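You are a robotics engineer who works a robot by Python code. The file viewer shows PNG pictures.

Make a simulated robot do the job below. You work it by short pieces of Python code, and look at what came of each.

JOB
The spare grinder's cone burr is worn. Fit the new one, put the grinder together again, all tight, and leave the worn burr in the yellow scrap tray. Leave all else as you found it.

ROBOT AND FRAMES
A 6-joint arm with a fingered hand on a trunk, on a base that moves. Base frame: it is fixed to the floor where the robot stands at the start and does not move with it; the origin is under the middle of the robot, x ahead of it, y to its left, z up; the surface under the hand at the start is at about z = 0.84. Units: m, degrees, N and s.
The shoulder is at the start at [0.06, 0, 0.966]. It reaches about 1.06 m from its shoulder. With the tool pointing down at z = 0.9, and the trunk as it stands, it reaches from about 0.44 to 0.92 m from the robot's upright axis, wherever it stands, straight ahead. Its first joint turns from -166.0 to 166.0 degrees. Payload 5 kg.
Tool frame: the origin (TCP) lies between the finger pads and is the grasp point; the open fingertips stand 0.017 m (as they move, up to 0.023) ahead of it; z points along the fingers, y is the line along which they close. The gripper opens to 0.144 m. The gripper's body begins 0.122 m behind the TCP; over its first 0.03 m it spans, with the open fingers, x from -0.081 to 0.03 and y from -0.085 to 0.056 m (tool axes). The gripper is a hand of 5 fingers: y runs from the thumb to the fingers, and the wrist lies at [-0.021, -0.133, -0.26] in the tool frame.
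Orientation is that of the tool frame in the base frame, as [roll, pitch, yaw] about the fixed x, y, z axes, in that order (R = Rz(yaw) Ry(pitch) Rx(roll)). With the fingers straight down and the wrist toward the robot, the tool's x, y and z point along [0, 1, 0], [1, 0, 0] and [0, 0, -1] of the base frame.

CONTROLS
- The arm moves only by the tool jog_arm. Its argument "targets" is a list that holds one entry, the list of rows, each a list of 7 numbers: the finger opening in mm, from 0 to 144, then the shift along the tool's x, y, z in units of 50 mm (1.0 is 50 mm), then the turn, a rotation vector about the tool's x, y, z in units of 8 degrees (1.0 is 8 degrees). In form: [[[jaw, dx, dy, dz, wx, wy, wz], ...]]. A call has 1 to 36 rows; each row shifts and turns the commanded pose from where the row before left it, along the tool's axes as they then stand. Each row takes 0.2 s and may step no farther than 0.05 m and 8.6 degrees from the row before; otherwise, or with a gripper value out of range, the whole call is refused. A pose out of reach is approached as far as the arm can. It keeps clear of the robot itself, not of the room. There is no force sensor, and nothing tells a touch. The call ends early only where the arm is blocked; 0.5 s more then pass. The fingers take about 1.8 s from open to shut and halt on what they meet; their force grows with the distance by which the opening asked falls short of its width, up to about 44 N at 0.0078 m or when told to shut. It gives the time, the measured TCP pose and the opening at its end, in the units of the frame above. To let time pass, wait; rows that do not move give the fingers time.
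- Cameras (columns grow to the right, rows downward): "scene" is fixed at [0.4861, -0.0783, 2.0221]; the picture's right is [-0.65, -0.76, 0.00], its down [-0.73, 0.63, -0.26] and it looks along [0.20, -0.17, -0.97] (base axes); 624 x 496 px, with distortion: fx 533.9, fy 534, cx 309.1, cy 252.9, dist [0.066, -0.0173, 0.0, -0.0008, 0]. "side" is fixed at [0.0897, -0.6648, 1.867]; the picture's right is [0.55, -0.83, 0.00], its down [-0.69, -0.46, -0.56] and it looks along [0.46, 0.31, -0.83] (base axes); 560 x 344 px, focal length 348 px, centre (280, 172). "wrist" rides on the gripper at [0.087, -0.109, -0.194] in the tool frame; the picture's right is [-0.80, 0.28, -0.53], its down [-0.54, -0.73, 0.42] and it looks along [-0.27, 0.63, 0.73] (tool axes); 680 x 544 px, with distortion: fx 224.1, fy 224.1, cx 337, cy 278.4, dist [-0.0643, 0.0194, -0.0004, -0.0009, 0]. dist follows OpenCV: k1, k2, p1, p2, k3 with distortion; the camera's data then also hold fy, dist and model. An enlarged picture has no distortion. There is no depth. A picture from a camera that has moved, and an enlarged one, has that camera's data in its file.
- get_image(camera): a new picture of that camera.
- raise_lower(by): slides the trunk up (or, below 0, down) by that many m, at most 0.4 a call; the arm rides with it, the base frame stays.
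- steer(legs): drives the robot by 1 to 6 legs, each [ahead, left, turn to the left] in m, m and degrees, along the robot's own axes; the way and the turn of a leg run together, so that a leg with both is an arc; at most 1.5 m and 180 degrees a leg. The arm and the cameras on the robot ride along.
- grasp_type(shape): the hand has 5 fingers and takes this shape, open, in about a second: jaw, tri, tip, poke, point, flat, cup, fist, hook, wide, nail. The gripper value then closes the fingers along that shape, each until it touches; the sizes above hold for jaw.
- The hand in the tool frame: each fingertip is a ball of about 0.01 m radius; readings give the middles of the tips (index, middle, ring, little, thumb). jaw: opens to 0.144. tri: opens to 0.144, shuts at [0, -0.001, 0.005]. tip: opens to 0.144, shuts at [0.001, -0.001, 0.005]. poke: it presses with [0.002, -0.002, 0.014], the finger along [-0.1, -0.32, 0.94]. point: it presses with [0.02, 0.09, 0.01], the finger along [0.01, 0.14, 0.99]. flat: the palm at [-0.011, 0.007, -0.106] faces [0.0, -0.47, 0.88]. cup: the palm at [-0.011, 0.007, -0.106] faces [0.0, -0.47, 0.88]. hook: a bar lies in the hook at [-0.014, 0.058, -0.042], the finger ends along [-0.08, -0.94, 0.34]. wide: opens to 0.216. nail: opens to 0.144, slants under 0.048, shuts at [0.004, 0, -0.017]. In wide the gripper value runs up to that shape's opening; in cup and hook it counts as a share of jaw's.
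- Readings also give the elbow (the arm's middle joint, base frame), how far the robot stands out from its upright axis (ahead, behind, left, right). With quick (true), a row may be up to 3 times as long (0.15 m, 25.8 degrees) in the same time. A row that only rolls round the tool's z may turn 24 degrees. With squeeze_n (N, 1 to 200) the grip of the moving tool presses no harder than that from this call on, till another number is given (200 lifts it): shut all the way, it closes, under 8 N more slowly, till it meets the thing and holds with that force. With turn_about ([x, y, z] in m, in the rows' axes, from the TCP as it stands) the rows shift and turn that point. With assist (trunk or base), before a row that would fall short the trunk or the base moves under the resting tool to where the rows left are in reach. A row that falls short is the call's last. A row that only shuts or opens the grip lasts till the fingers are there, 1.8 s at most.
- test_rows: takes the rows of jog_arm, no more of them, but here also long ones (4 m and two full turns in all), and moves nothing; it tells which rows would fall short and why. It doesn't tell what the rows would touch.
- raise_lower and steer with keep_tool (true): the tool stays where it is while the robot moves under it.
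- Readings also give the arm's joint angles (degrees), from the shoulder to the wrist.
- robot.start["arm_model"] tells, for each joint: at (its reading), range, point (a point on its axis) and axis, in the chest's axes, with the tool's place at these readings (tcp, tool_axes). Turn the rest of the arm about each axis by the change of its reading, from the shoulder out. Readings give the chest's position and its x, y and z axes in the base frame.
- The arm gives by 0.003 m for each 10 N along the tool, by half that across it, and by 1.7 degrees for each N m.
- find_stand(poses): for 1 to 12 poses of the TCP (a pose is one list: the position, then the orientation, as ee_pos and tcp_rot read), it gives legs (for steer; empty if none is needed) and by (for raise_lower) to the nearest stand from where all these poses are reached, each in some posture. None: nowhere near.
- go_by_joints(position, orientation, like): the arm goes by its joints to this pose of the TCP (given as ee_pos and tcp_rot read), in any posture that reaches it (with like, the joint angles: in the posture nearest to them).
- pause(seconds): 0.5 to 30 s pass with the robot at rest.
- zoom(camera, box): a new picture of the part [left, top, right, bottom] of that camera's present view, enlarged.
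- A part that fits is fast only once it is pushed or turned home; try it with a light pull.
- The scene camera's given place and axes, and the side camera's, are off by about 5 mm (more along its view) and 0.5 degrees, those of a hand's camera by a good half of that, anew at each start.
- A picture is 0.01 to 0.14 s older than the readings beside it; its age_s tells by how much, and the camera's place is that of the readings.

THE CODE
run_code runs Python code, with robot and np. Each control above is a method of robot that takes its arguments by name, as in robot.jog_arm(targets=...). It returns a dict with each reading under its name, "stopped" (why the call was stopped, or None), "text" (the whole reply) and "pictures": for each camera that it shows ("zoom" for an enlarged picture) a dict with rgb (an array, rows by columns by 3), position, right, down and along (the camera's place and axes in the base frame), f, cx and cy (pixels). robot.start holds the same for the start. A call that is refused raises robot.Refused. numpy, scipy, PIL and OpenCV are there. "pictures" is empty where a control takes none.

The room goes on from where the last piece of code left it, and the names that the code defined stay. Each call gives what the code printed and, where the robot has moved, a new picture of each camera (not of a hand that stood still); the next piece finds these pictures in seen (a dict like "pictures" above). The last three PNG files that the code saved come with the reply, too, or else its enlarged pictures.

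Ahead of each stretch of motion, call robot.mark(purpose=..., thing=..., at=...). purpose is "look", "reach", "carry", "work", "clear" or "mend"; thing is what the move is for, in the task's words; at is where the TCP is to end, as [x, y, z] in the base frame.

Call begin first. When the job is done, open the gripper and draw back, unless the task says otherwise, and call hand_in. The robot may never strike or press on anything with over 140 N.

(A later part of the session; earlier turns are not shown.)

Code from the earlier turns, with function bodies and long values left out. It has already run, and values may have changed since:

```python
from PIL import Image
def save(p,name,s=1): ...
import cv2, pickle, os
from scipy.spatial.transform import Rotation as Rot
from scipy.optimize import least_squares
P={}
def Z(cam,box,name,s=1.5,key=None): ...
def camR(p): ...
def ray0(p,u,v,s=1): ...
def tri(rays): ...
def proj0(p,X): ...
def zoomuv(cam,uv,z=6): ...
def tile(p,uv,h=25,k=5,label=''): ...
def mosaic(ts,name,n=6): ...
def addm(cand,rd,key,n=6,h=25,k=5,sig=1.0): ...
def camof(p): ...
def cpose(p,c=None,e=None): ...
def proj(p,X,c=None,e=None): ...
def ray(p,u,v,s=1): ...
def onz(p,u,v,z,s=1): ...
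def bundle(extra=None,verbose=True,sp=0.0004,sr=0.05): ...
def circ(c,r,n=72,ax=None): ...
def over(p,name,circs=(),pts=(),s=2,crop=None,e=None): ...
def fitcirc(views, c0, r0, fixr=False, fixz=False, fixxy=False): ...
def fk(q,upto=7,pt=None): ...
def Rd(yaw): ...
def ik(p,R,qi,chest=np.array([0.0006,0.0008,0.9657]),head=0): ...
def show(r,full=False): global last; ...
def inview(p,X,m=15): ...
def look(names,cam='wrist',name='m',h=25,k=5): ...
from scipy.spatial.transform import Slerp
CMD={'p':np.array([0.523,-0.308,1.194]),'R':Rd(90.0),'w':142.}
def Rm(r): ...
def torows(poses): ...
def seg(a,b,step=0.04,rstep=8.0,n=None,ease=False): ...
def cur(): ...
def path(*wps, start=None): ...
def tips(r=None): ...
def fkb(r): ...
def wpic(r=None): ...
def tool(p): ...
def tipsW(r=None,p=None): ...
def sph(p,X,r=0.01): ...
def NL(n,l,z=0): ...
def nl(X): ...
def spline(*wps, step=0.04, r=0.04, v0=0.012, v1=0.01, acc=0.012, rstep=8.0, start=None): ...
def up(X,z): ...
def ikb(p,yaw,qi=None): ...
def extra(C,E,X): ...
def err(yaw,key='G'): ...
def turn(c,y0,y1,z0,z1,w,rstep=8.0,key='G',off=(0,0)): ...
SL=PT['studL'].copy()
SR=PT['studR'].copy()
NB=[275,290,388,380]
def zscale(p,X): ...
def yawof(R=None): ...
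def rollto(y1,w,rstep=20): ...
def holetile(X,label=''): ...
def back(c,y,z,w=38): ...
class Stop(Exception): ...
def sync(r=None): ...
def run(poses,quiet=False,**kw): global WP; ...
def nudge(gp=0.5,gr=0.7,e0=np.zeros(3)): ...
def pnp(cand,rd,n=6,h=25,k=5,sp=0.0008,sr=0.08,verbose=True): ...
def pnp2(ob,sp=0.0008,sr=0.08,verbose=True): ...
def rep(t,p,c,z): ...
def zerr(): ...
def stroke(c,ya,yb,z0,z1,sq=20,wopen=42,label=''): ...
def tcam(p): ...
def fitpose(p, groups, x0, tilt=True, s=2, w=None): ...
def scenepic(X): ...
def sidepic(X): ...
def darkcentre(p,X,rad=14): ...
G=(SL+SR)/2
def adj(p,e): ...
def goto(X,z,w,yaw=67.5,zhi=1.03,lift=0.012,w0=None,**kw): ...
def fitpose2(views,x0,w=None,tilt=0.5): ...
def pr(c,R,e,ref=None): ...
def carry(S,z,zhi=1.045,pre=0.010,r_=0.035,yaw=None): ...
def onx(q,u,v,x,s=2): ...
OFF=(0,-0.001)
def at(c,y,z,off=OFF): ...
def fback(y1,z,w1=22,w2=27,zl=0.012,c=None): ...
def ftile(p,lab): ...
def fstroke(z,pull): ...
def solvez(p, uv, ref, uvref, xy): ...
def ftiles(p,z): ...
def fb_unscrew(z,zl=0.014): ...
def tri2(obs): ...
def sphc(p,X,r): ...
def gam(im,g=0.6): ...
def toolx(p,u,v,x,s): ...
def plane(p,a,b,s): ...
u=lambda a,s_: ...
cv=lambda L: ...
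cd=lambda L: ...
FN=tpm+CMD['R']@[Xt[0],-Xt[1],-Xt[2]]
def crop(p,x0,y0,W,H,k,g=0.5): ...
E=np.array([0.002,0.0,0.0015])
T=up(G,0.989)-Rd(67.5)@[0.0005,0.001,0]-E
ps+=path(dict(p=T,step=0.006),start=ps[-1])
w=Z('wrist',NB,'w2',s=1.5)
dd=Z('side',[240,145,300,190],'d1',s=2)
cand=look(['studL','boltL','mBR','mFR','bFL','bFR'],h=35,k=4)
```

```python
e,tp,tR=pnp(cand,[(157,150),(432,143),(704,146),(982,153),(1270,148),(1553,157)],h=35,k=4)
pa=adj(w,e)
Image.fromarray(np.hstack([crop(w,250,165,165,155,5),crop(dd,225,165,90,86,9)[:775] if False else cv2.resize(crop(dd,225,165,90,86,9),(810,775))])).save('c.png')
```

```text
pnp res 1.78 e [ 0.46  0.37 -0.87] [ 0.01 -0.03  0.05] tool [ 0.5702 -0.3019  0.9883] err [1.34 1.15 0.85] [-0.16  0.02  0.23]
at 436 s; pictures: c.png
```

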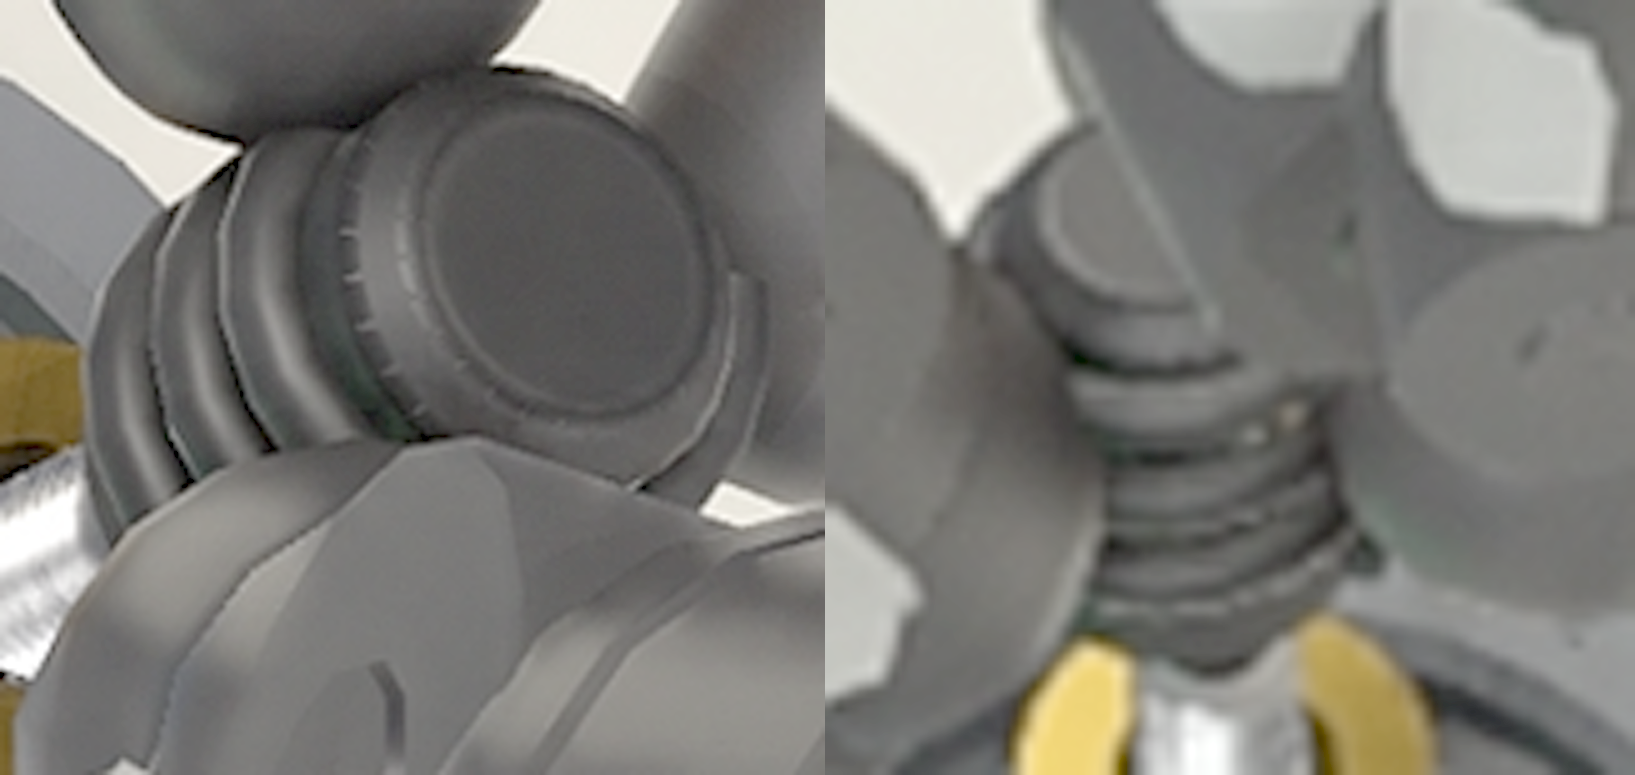

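```python
c5=lambda L:[((a+.5)/5-.5+250,(b+.5)/5-.5+165) for a,b in L]
U=dict(top=c5([(437,370),(450,300),(500,240),(560,218),(620,230),(680,285),(715,370),(715,450),(690,510),(640,550),(570,552),(500,510),(455,445)]),
 r1=c5([(390,160),(320,195),(268,245),(230,325),(225,400),(245,490),(290,570),(350,640),(430,690)]),
 r2=c5([(290,215),(230,243),(165,322),(148,410),(160,520),(200,600),(260,680),(320,720)]),
 r3=c5([(190,275),(130,308),(90,365),(71,440),(75,510),(110,610),(170,700)]),
 bot=c5([(68,530),(75,590),(100,650),(150,715)]), end=c5([(757,412)]))
H=dict(top=c5([(425,235),(440,170),(490,120),(545,103),(610,118),(670,170),(710,250),(712,320),(685,380),(640,415),(575,420),(500,385),(445,315)]),
 r1=c5([(243,160),(222,230),(220,305),(245,385),(275,445)]),
 r2=c5([(240,150),(195,190),(160,245),(152,330),(168,420),(195,480)]),
 r3=c5([(165,207),(125,245),(95,310),(82,390),(98,470),(125,525)]),
 bot=c5([(82,440),(88,490),(108,550)]), end=c5([(752,278)]))
def rd_(o,dv,Pts):
    v=Pts-o; return np.linalg.norm(v-np.outer(v@dv,dv),axis=1)
def nutres(p,O,c,R,m,th0):
    rt,Rh,tub,z0,ph,rb,zb=m; out=[]
    def loc(uv):
        o,dv=ray(p,uv[0],uv[1],1); dv=dv/np.linalg.norm(dv); return R.T@(o-c),R.T@dv
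    for uv in O['top']:
        o,dv=loc(uv); q=o+dv*(-o[2]/dv[2]); out.append(np.hypot(q[0],q[1])-rt)
    for uv in O['bot']:
        o,dv=loc(uv); q=o+dv*((zb-o[2])/dv[2]); out.append(np.hypot(q[0],q[1])-rb)
    for k,key in enumerate(['r1','r2','r3']):
        for uv in O[key]:
            o,dv=loc(uv); a0=np.arctan2(o[1],o[0]); a0=(th0-a0)%(2*np.pi); a=a0+2*np.pi*k+np.linspace(-2.0,2.0,400)
            Pts=np.stack([Rh*np.cos(th0-a),Rh*np.sin(th0-a),z0-ph*a/(2*np.pi)],1); out.append(rd_(o,dv,Pts).min()-tub)
    o,dv=loc(O['end'][0]); out.append(rd_(o,dv,np.array([[(Rh+0.0007)*np.cos(th0),(Rh+0.0007)*np.sin(th0),z0]]))[0])
    return np.array(out)*1e4
pu=P['fn0']; cu=onz(pu,*c5([(577,385)])[0],0.8633,1); eu=onz(pu,*U['end'][0],0.8595,1); thu=np.arctan2(*(eu-cu)[[1,0]])
def f(x): return np.r_[nutres(pu,U,np.r_[x[:2],0.8633],np.eye(3),[x[2],x[3],x[4],x[5],x[6],x[7],-0.023],x[8]),(x[4]-0.002)*3e3]
s_=least_squares(f,np.r_[cu[:2],0.006,0.008,0.002,-0.004,0.0055,0.008,thu],x_scale=[1e-3]*8+[0.1]); x=s_.x; M=[*x[2:8],-0.023]; print(np.round(np.array(M)*1000,2),np.degrees(x[8]),np.abs(s_.fun).max()/10)
ch=onz(pa,*c5([(568,262)])[0],tp[2]-0.0005,1); eh=onz(pa,*H['end'][0],ch[2]-0.004,1); thh=np.arctan2(*(eh-ch)[[1,0]])
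sd=lambda a,b:np.array([(a-825+.5)/9-.5+225,(b+.5)/9.012-.5+165])
def f2(x,useside=True):
    R=Rot.from_rotvec([x[3],x[4],0]).as_matrix(); o=list(nutres(pa,H,x[:3],R,M,x[5]))+[(x[2]-(tp[2]-0.0005))/0.001]
    if useside:
        for rad,dz,pts in [(M[0],0,[(1045,200),(1060,160),(1065,255),(1110,295),(1170,308)]),(M[5],-0.023,[(1130,655),(1210,675),(1290,640),(1335,590)])]:
            for q in pts:
                a,dv=ray(dd,*sd(*q),1); a=R.T@(a-x[:3]); dv=R.T@dv; qq=a+dv*(dz-a[2])/dv[2]; o.append((np.hypot(qq[0],qq[1])-rad)*4e3)
    return np.array(o)
for us in (False,True):
    s2=least_squares(f2,np.r_[ch,0,0,thh],x_scale=[1e-3]*3+[.03]*3,args=(us,)); y=s2.x; R=Rot.from_rotvec([y[3],y[4],0]).as_matrix(); c=y[:3]; B=c-0.023*R[:,2]
    print(us,c,'axis',R[:,2],np.degrees(np.arccos(R[2,2])),'th',np.degrees(y[5]),'res',np.abs(s2.fun).max()/10,'bottom off',(B-up(G,0.9577))*1000,'tool',tR.T@(c-tp)*1000)
cs=[(c,M[0],R),(B,M[5],R),(up(G,0.9577),0.003)]
Image.fromarray(np.hstack([gam(over(pa,None,circs=cs,s=5,crop=[1150,825,2075,1600]),.5),gam(over(dd,None,circs=cs,s=9,crop=[2025,1485,2835,2260]),.5)])).save('o.png')
```

```text
[  5.87   8.99   1.19  -3.52   5.82   8.03 -23.  ] -96.75740168423421 0.3438351063678657
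False [ 0.5731 -0.3014  0.9889] axis [0.0648 0.0459 0.9968] 4.552842461590541 th -80.87492258413212 res 0.24675777473740532 bottom off [-0.3162  0.5302  8.2545] tool [ 1.6106  2.5247 -0.5363]
True [ 0.573  -0.3011  0.9893] axis [0.0662 0.0465 0.9967] 4.638434675893797 th -80.8572097067402 res 0.24060588745960004 bottom off [-0.4738  0.7393  8.6287] tool [ 1.7673  2.3228 -0.9083]
at 436 s; pictures: o.png
```

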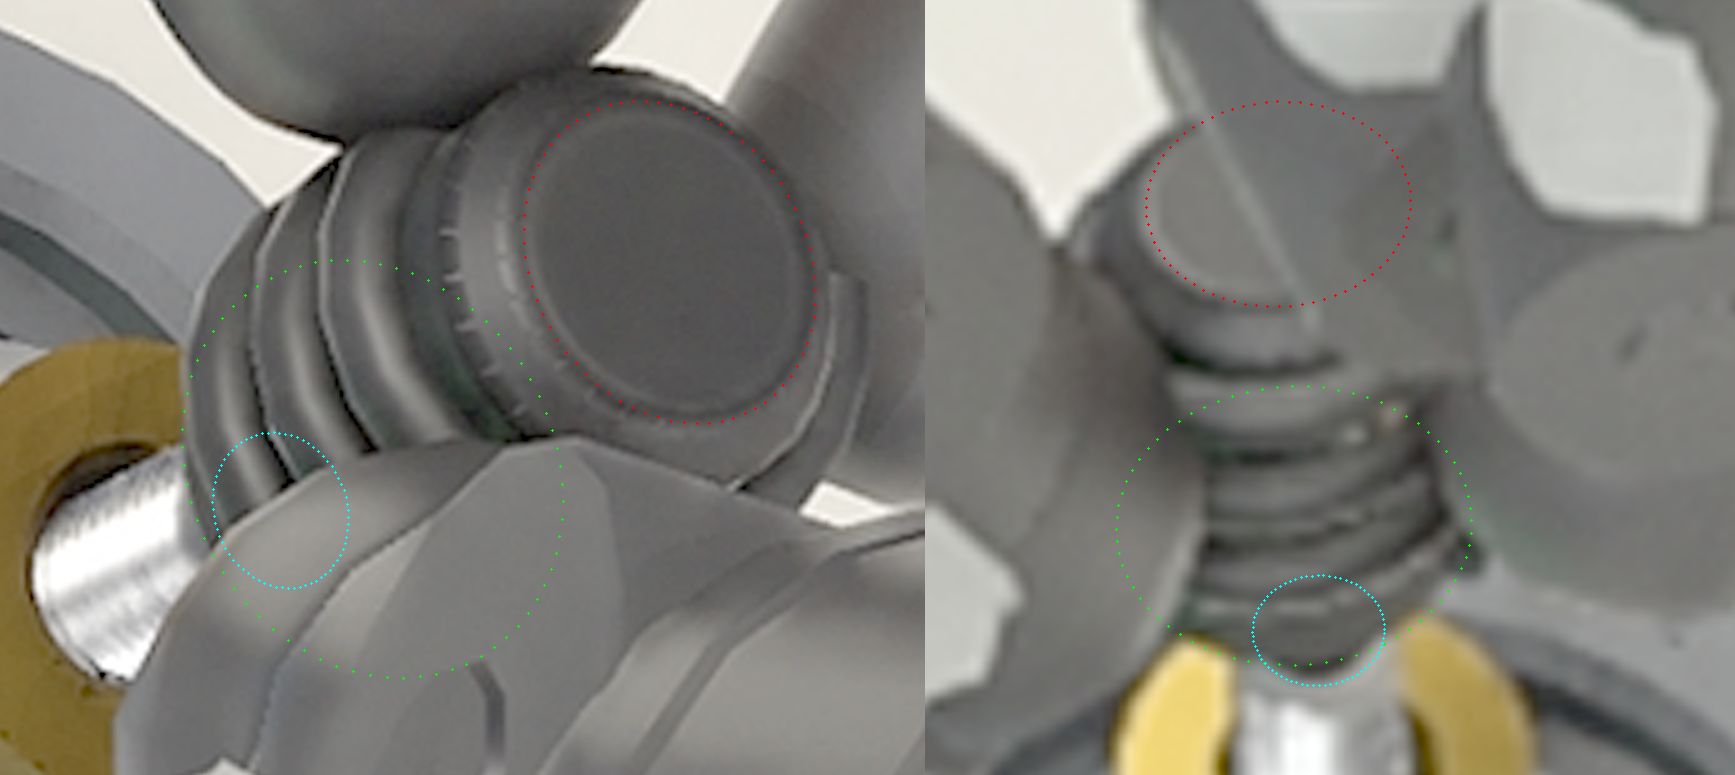

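```python
axv=R[:,2]; rv=np.cross(axv,[0,0,1.]); dR=Rot.from_rotvec(rv/np.linalg.norm(rv)*np.arccos(axv[2])).as_matrix()
Bt=tR.T@(B-tp); At=tR.T@axv; print(Bt*1000,At)
newR=dR@tR; newp=up(G,0.9577+0.0025)-newR@Bt
cR=dR@CMD['R']; cp=CMD['p']+(newp-tp); print((newp-tp)*1000)
run(path(dict(p=cp,R=cR,n=3)))
w=Z('wrist',NB,'w2',s=1.5); dd=Z('side',[240,145,300,190],'d1',s=2)
cand=look(['studL','boltL','mBR','mFR','bFL','bFR'],h=35,k=4)
```

```text
[ 0.256   1.3124 22.0197] [ 0.0657  0.0439 -0.9969]
[-0.981  -1.7611 -6.2716]
t 437.3 pos [0.5704, -0.3042, 0.9828] rot [177.3, -3.7, 67.5] w 0.0086 stop None
   ee err [2.6 0.6 1.6] cam err [ 4.3  0.5 -0.6] deg [-0.28 -0.05  0.18] q [50.5, -5.7, 0.0, 113.3, 18.3, 48.4, -56.9] chest [0.1031, 0.029, 0.9661]
tips [[13.5, 14.0, 5.5], [-12.5, 13.7, 5.3], [-0.2, -14.7, 4.5]]
at 437 s; pictures: scene, wrist, side, w2.png, d1.png, m.png
```

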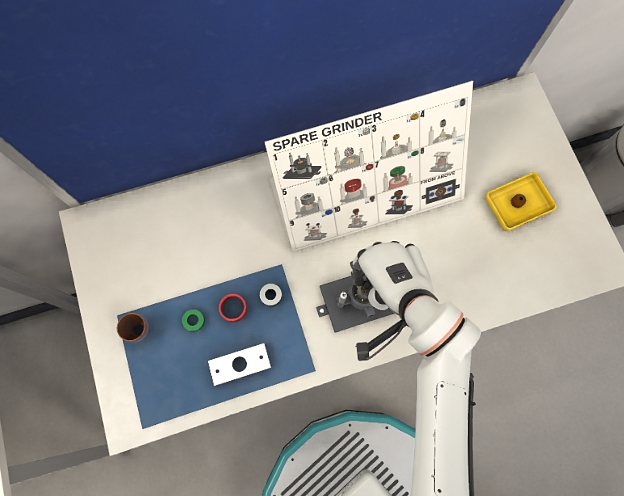

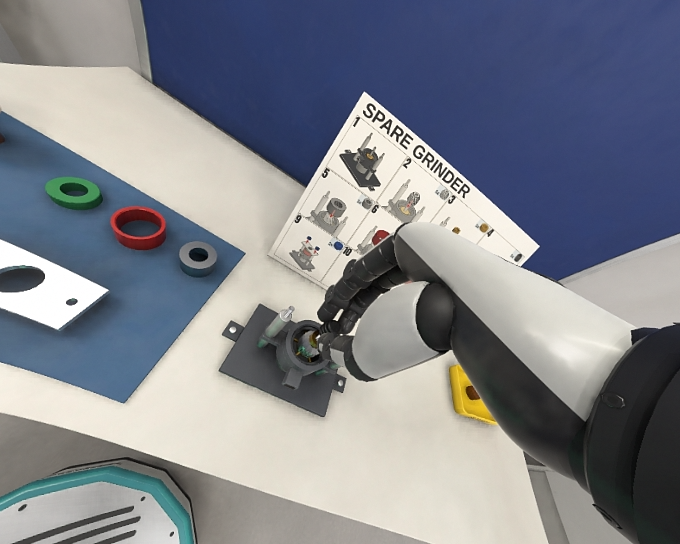

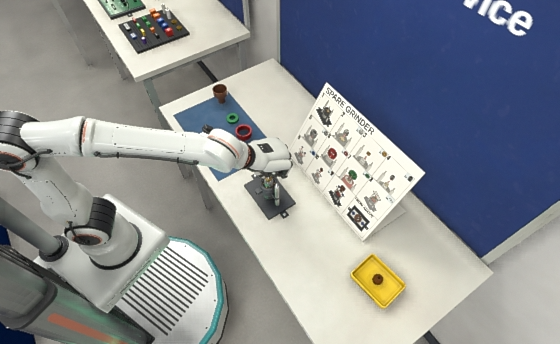

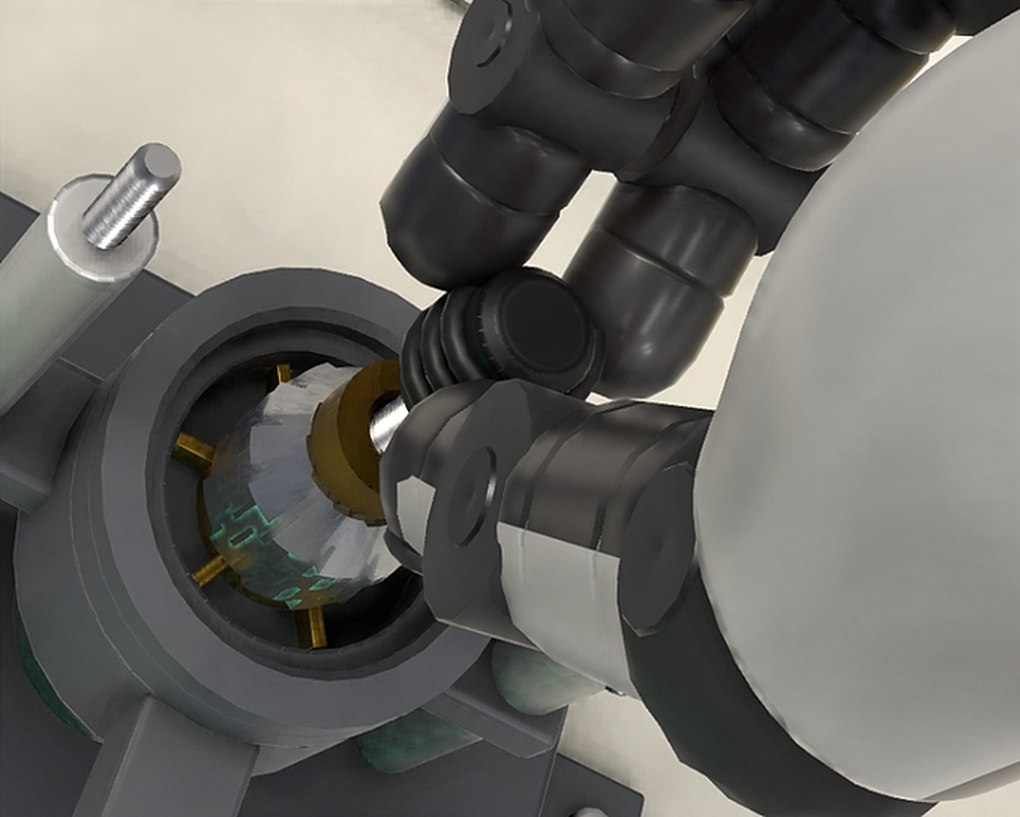

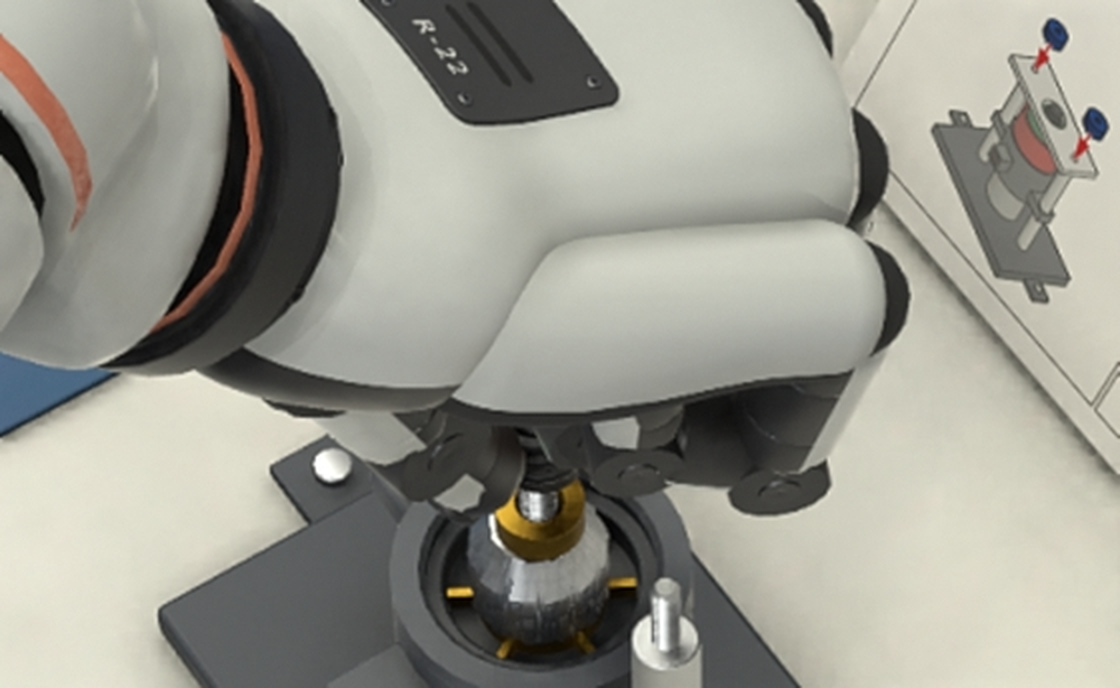

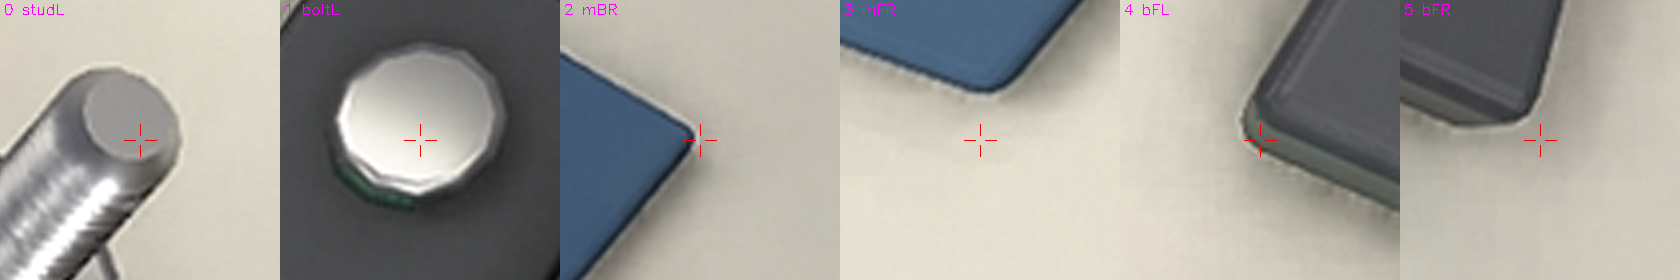

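```python
e,tp,tR=pnp(cand,[(127,116),(420,117),(697,138),(990,96),(1260,102),(1520,123)],h=35,k=4)
B=tp+tR@Bt; print('bottom off',(B-up(G,0.9577))*1000,'axis',tR@At)
pa=adj(w,e); Rn=Rot.align_vectors([tR@At],[[0,0,1]])[0].as_matrix()
cs=[(B,M[5],Rn),(up(G,0.9457),0.0095),(up(G,0.921),0.032),(up(SL,0.956),0.007)]
Image.fromarray(np.hstack([gam(over(pa,None,circs=cs,s=2.5,crop=[50,250,1100,1150]),.5),gam(over(dd,None,circs=cs,s=9,crop=[2025,1685,2835,2585]),.5)])).save('o.png')
```

```text
pnp res 3.15 e [-1.76 -0.22  1.08] [-0.04 -0.02  0.11] tool [ 0.5707 -0.3045  0.9819] err [2.86 0.26 0.62] [-0.32 -0.07  0.29]
bottom off [ 1.5538 -0.9388  2.2761] axis [-0.0014  0.0025  1.    ]
at 437 s; pictures: o.png
```

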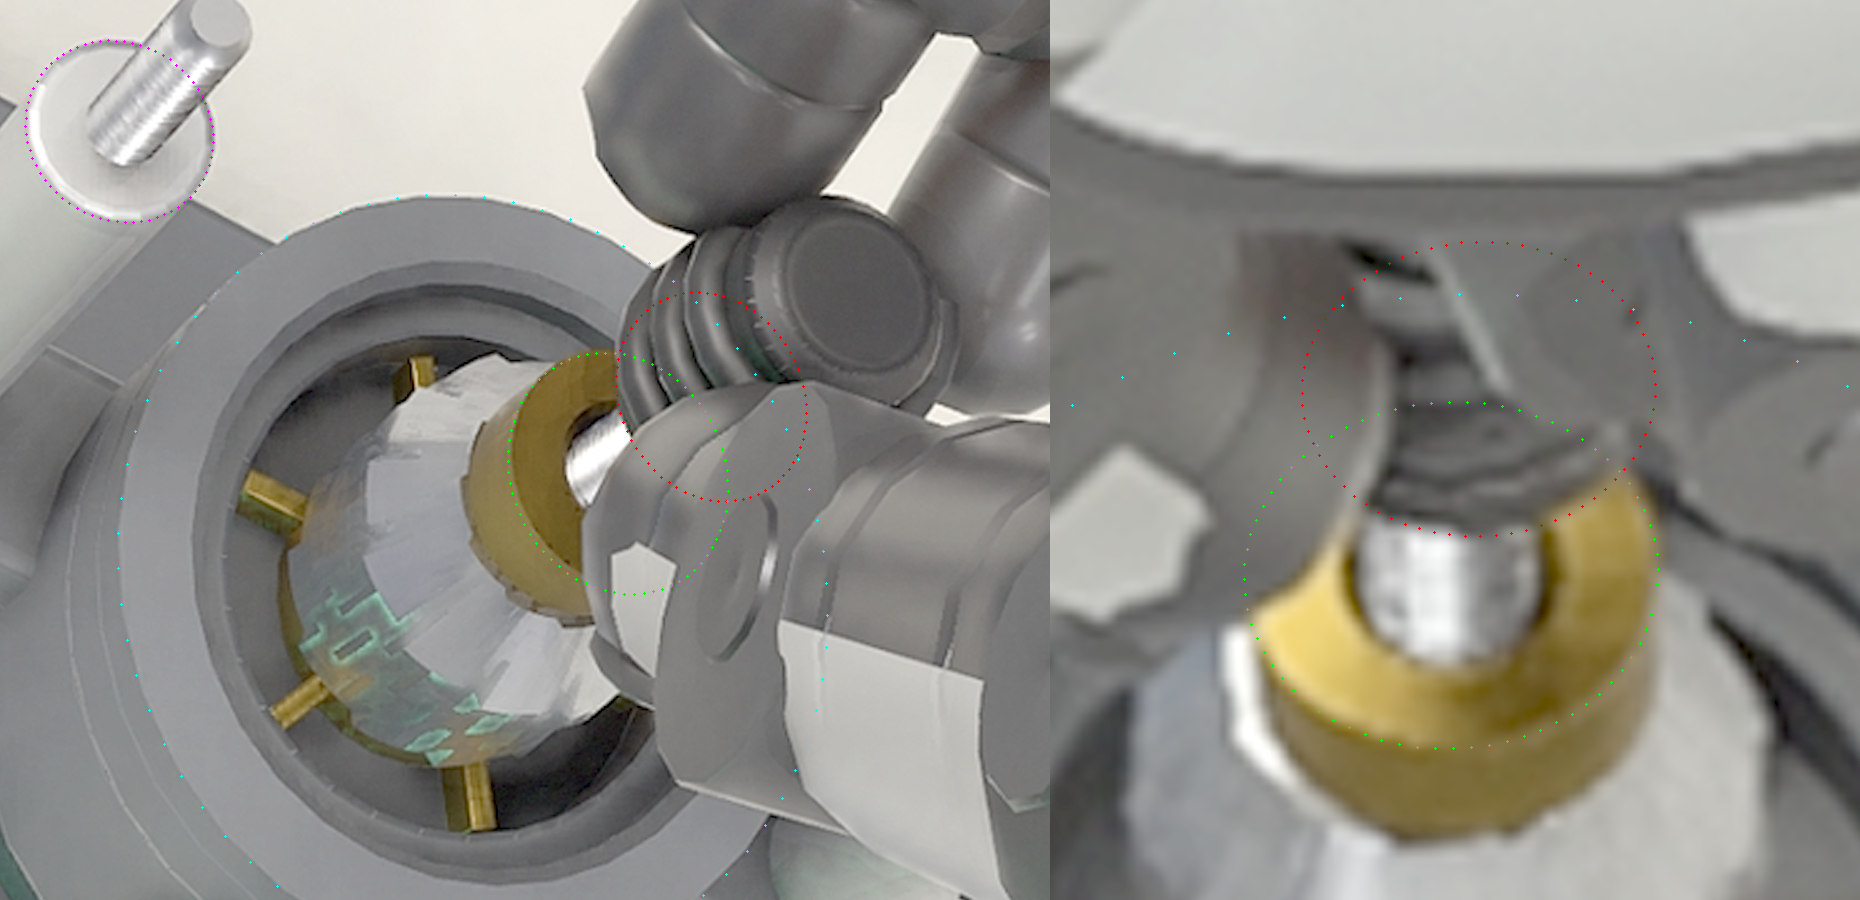

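```python
robot.mark(purpose='carry',thing='feed nut',at=[0.5692,-0.3036,0.971])
p0=CMD['p']+[-0.0013,0.0008,-0.0005]
run(path(dict(p=p0,n=2),dict(p=p0+[0,0,-0.0105],step=0.002)))
w=Z('wrist',NB,'w2',s=1.5)
cand=look(['studL','boltL','mBR','mFR','bFL','bFR'],h=35,k=4)
```

```text
t 439.4 pos [0.5689, -0.3034, 0.9725] rot [177.3, -3.7, 67.5] w 0.0082 stop None
   ee err [2.4 0.6 2.3] cam err [3.3 0.4 0.6] deg [-0.3  -0.07  0.28] q [50.6, -5.6, 0.0, 114.7, 19.6, 47.0, -57.9] chest [0.1031, 0.0289, 0.9661]
tips [[12.0, 14.9, 6.1], [-12.7, 13.5, 5.6], [0.6, -14.8, 4.0]]
at 439 s; pictures: scene, wrist, side, w2.png, m.png
```

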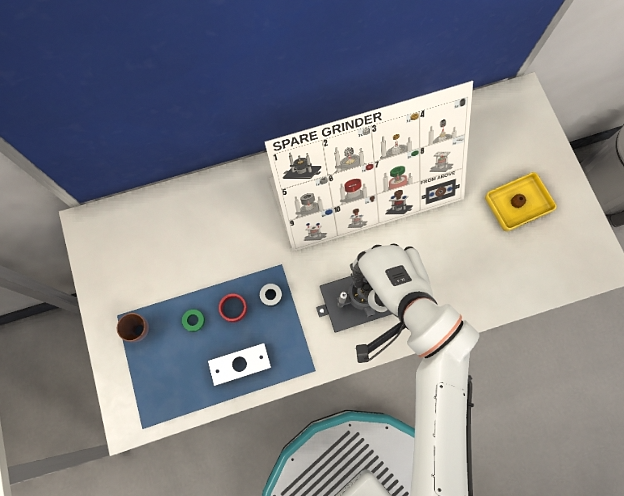

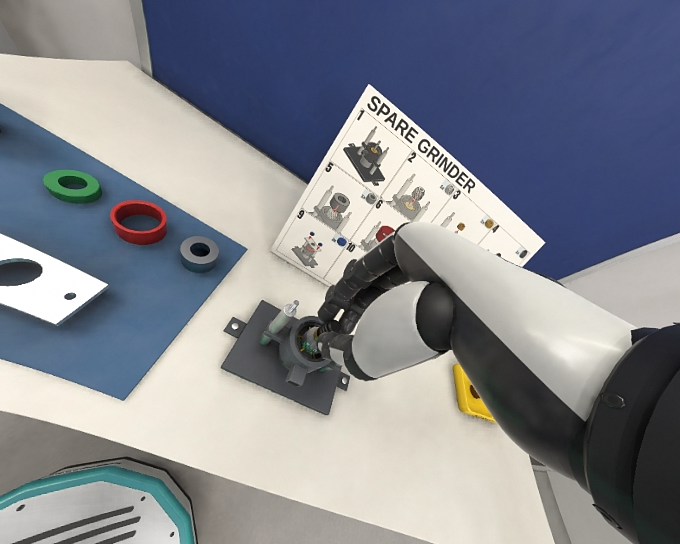

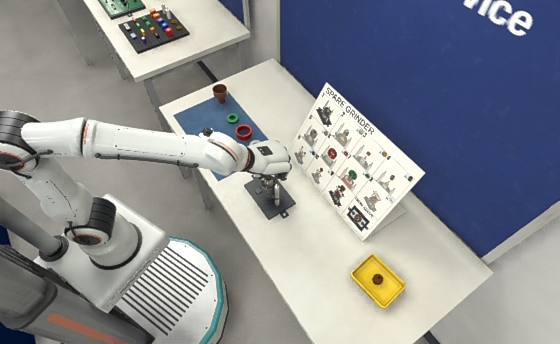

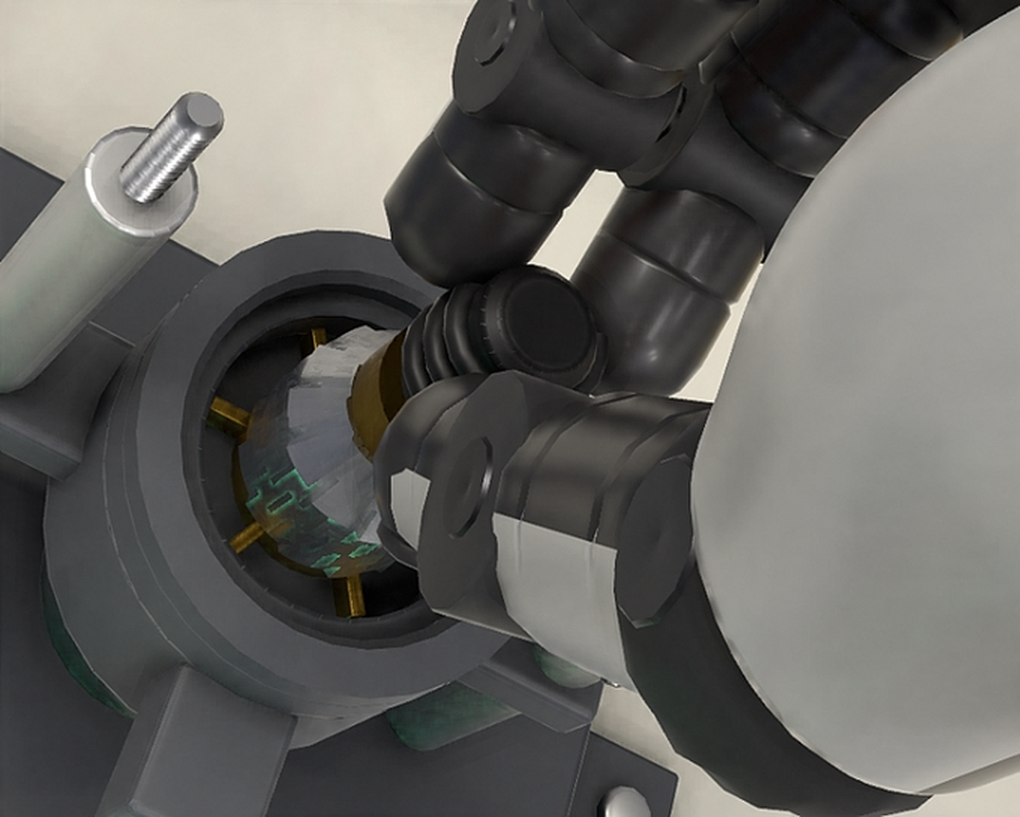

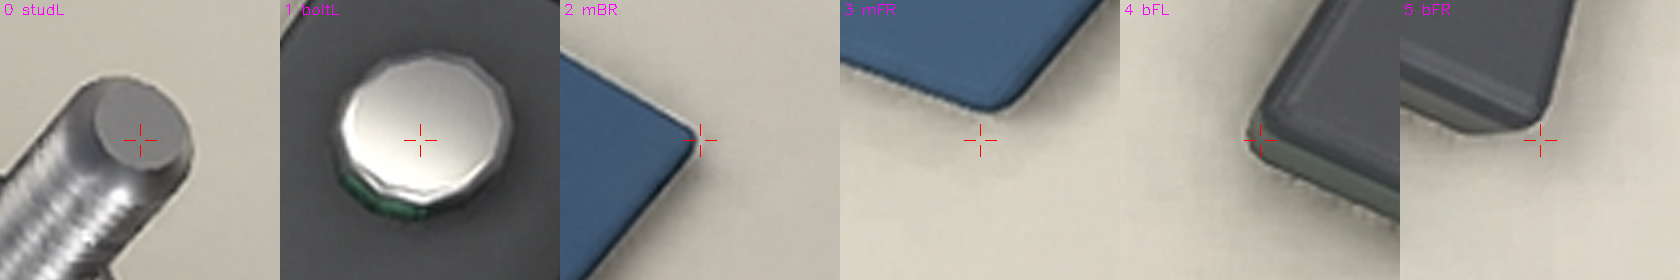

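```python
e,tp,tR=pnp(cand,[(141,123),(427,125),(699,138),(992,114),(1263,117),(1533,132)],h=35,k=4)
pa=adj(w,e); 
def axz(p,uv,c=None):
    c=G if c is None else c; o,dv=ray(p,uv[0],uv[1],1); t=((c[:2]-o[:2])@dv[:2])/(dv[:2]@dv[:2]); X=o+dv*t; return X[2],np.linalg.norm(X[:2]-c[:2])*1000
print('top',axz(pa,u((547,318),1.5)))
e0=tp-CMD['p']; e0[2]=0.0012; cR0=CMD['R'].copy(); rel=tp-up(G,tp[2]); ps=[]; n=17
for i in range(1,n+1):
    da=-139*i/n; Rz=Rot.from_euler('z',da,degrees=True).as_matrix(); k=min(1,i/5); E=(1-k)*e0+k*(err(67.5+da)+[0.0005,0.0003,0.0005])
    ps.append((up(G,tp[2]-0.0012+0.00125*da/360)+Rz@rel-E,Rz@cR0,0))
print(robot.test_rows(targets=[torows(ps)])['text'][:200], rel*1000)
```

```text
pnp res 2.18 e [-1.1   0.15  0.31] [-0.03 -0.02  0.06] tool [ 0.5689 -0.3035  0.9712] err [2.39 0.53 1.01] [-0.34 -0.09  0.34]
top (np.float64(0.97292124150608), np.float64(0.5172251290113036))
every row is in reach
fingertips at the last pose, as now bent (base frame): [[0.565, -0.319, 0.967], [0.558, -0.293, 0.966], [0.571, -0.258, 1.061], [0.567, -0.241, 1.067], [0.589, -0.298, 0.967]] [-3.0034 -0.5072  0.    ]
at 439 s; pictures: scene, wrist, side
```

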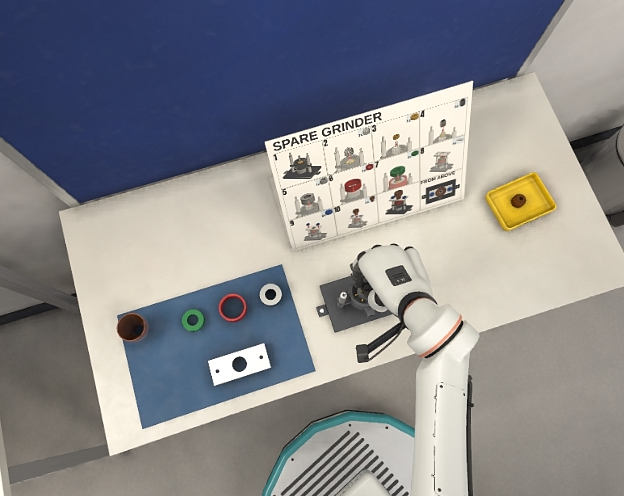

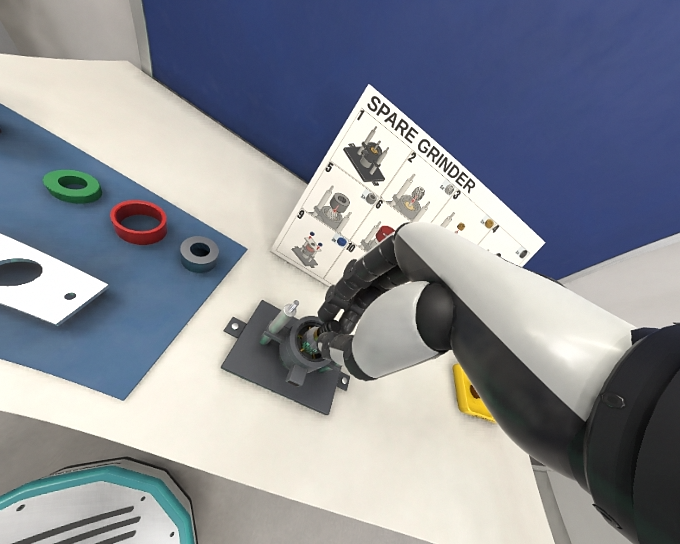

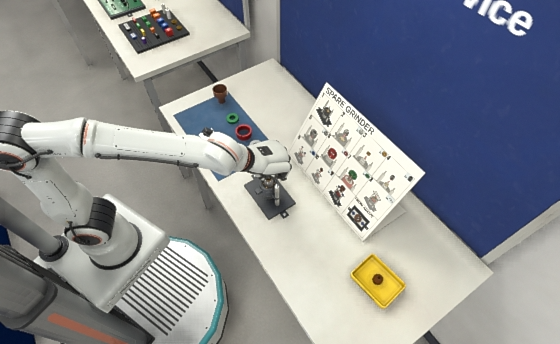

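```python
robot.mark(purpose='work',thing='feed nut',at=[0.572,-0.303,0.970])
run(ps,squeeze_n=18)
w=Z('wrist',NB,'w2',s=1.5)
cand=look(['studL','studR','boltL','boltR','bFL','bFR','pBL','mFR'],h=35,k=4)
```

```text
t 443.2 pos [0.5741, -0.3012, 0.9724] rot [177.2, -4.4, -71.5] w 0.0089 stop None
   ee err [0.9 0.5 2.6] cam err [1.  1.2 1.7] deg [-0.42  0.31  0.34] q [24.7, 24.3, 0.0, 77.9, -78.4, 132.4, 89.1] chest [0.1036, 0.0288, 0.9661]
tips [[13.1, 15.0, 4.0], [-12.6, 14.3, 5.9], [-0.2, -13.4, 4.0]]
at 443 s; pictures: scene, wrist, side, w2.png, m.png
```

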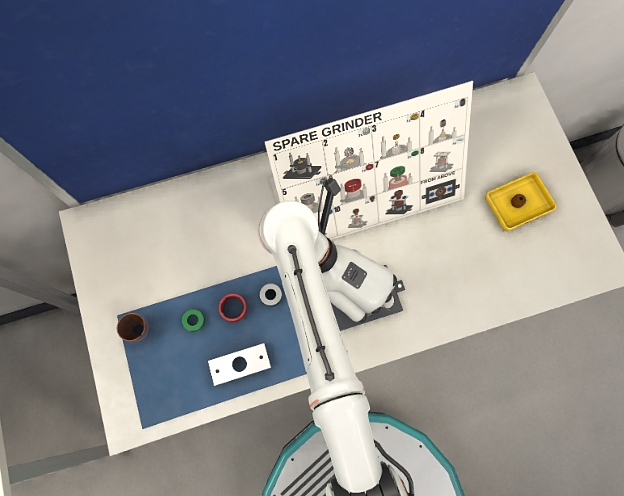

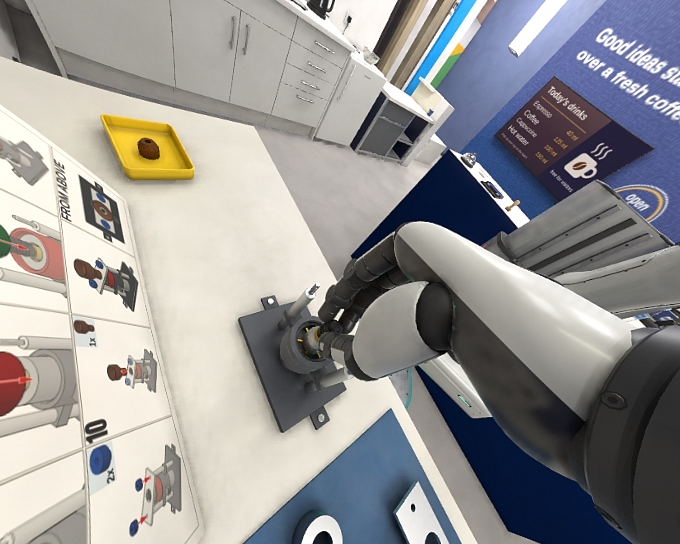

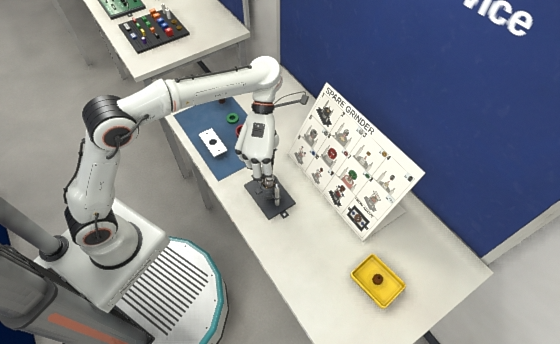

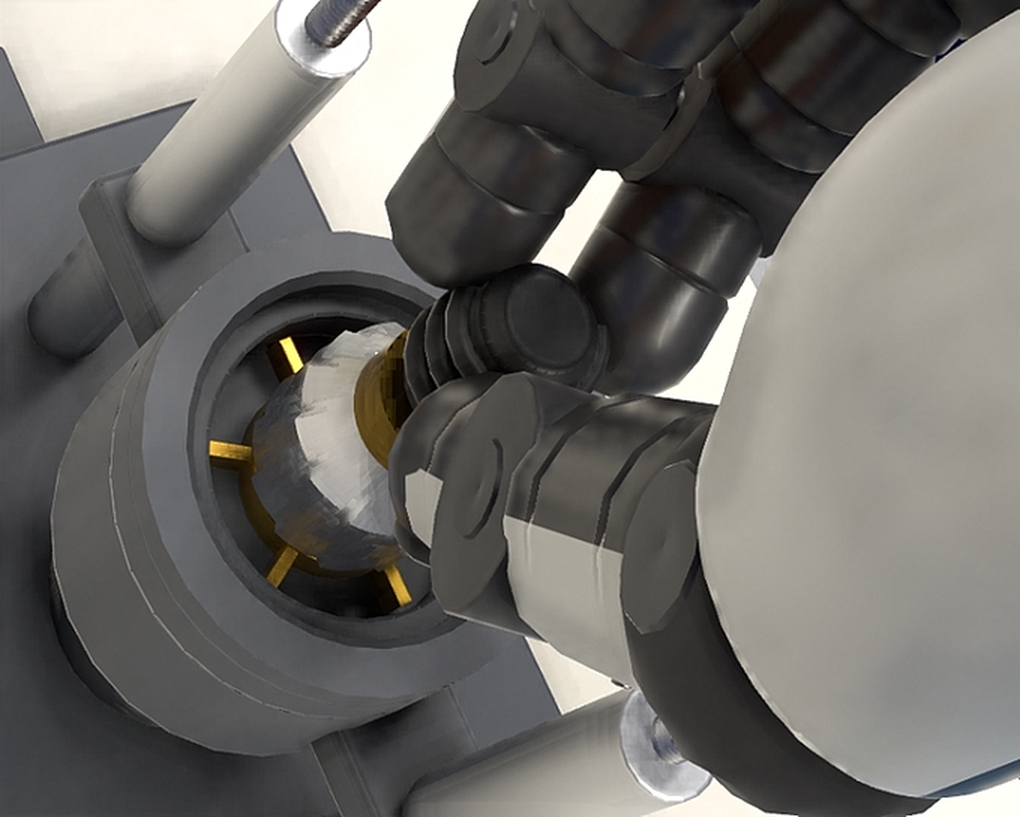

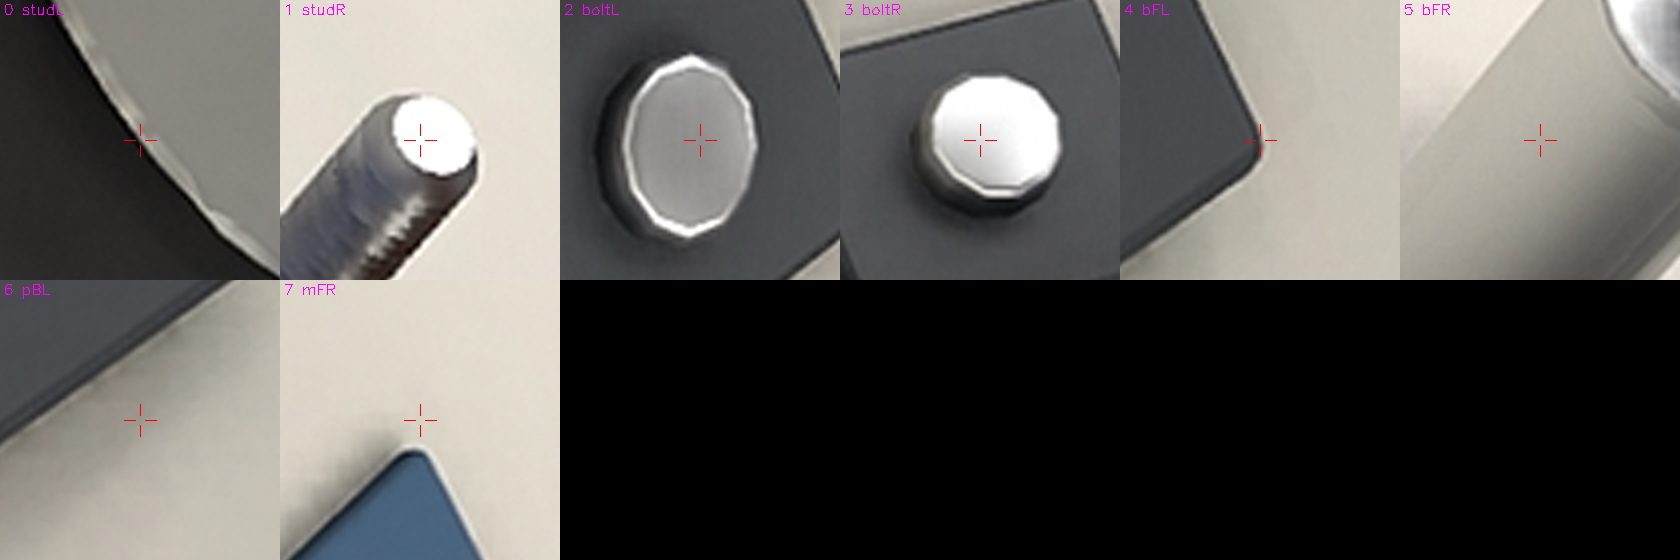

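```python
def tback(z,zl=0.013,c=None,y1=157.5):
    c=G if c is None else c; p0,R0,_=cur(); y0=yawof(); zt=z+zl
    ps=[(p0,R0,0),(p0,R0,22),(p0+[0,0,zl*0.5],R0,22)]
    Rs=Slerp([0,1],Rot.from_matrix([R0,Rd(y0+24)])); pe=at(c,y0+24,zt); pm=p0+[0,0,zl*0.5]
    for t in (0.15,0.43,0.72,1): ps.append((np.r_[(pm+(pe-pm)*t)[:2],pm[2]+(pe[2]-pm[2])*min(1,t*4)],Rs(t).as_matrix(),27))
    ps+=turn(c,y0+24,y1-20,zt,zt,27,8.4,off=OFF)+turn(c,y1-20,y1,zt,z+0.003,27,7,off=OFF)+[(at(c,y1,z),Rd(y1),27)]
    return run(ps)
def nutview(z,name='n'):
    p=Z('wrist',NB,None,key=name); im=over(p,None,circs=[(up(G,z),0.0059)],pts=[SL,SR],s=2)
    Image.fromarray(gam(im,0.55)).save(name+'.png'); return p
tback(0.9725)
w=nutview(0.9724)
cand=look(['studL','studR','boltL','boltR','bFL','bFR','mBR','mFR'],h=35,k=4)
```

```text
t 451.3 pos [0.5748, -0.2998, 0.9744] rot [179.7, 0.1, 157.9] w 0.0264 stop None
   ee err [2.5 1.4 1.6] cam err [3.  1.9 0.5] deg [ 0.18 -0.33  0.43] q [50.7, 25.4, 0.0, 74.8, -9.1, 121.4, -160.9] chest [0.1035, 0.0285, 0.9661]
tips [[11.9, 24.2, 6.6], [-12.9, 24.1, 5.7], [0.1, -24.8, 3.8]]
at 451 s; pictures: scene, wrist, side, n.png, m.png
```

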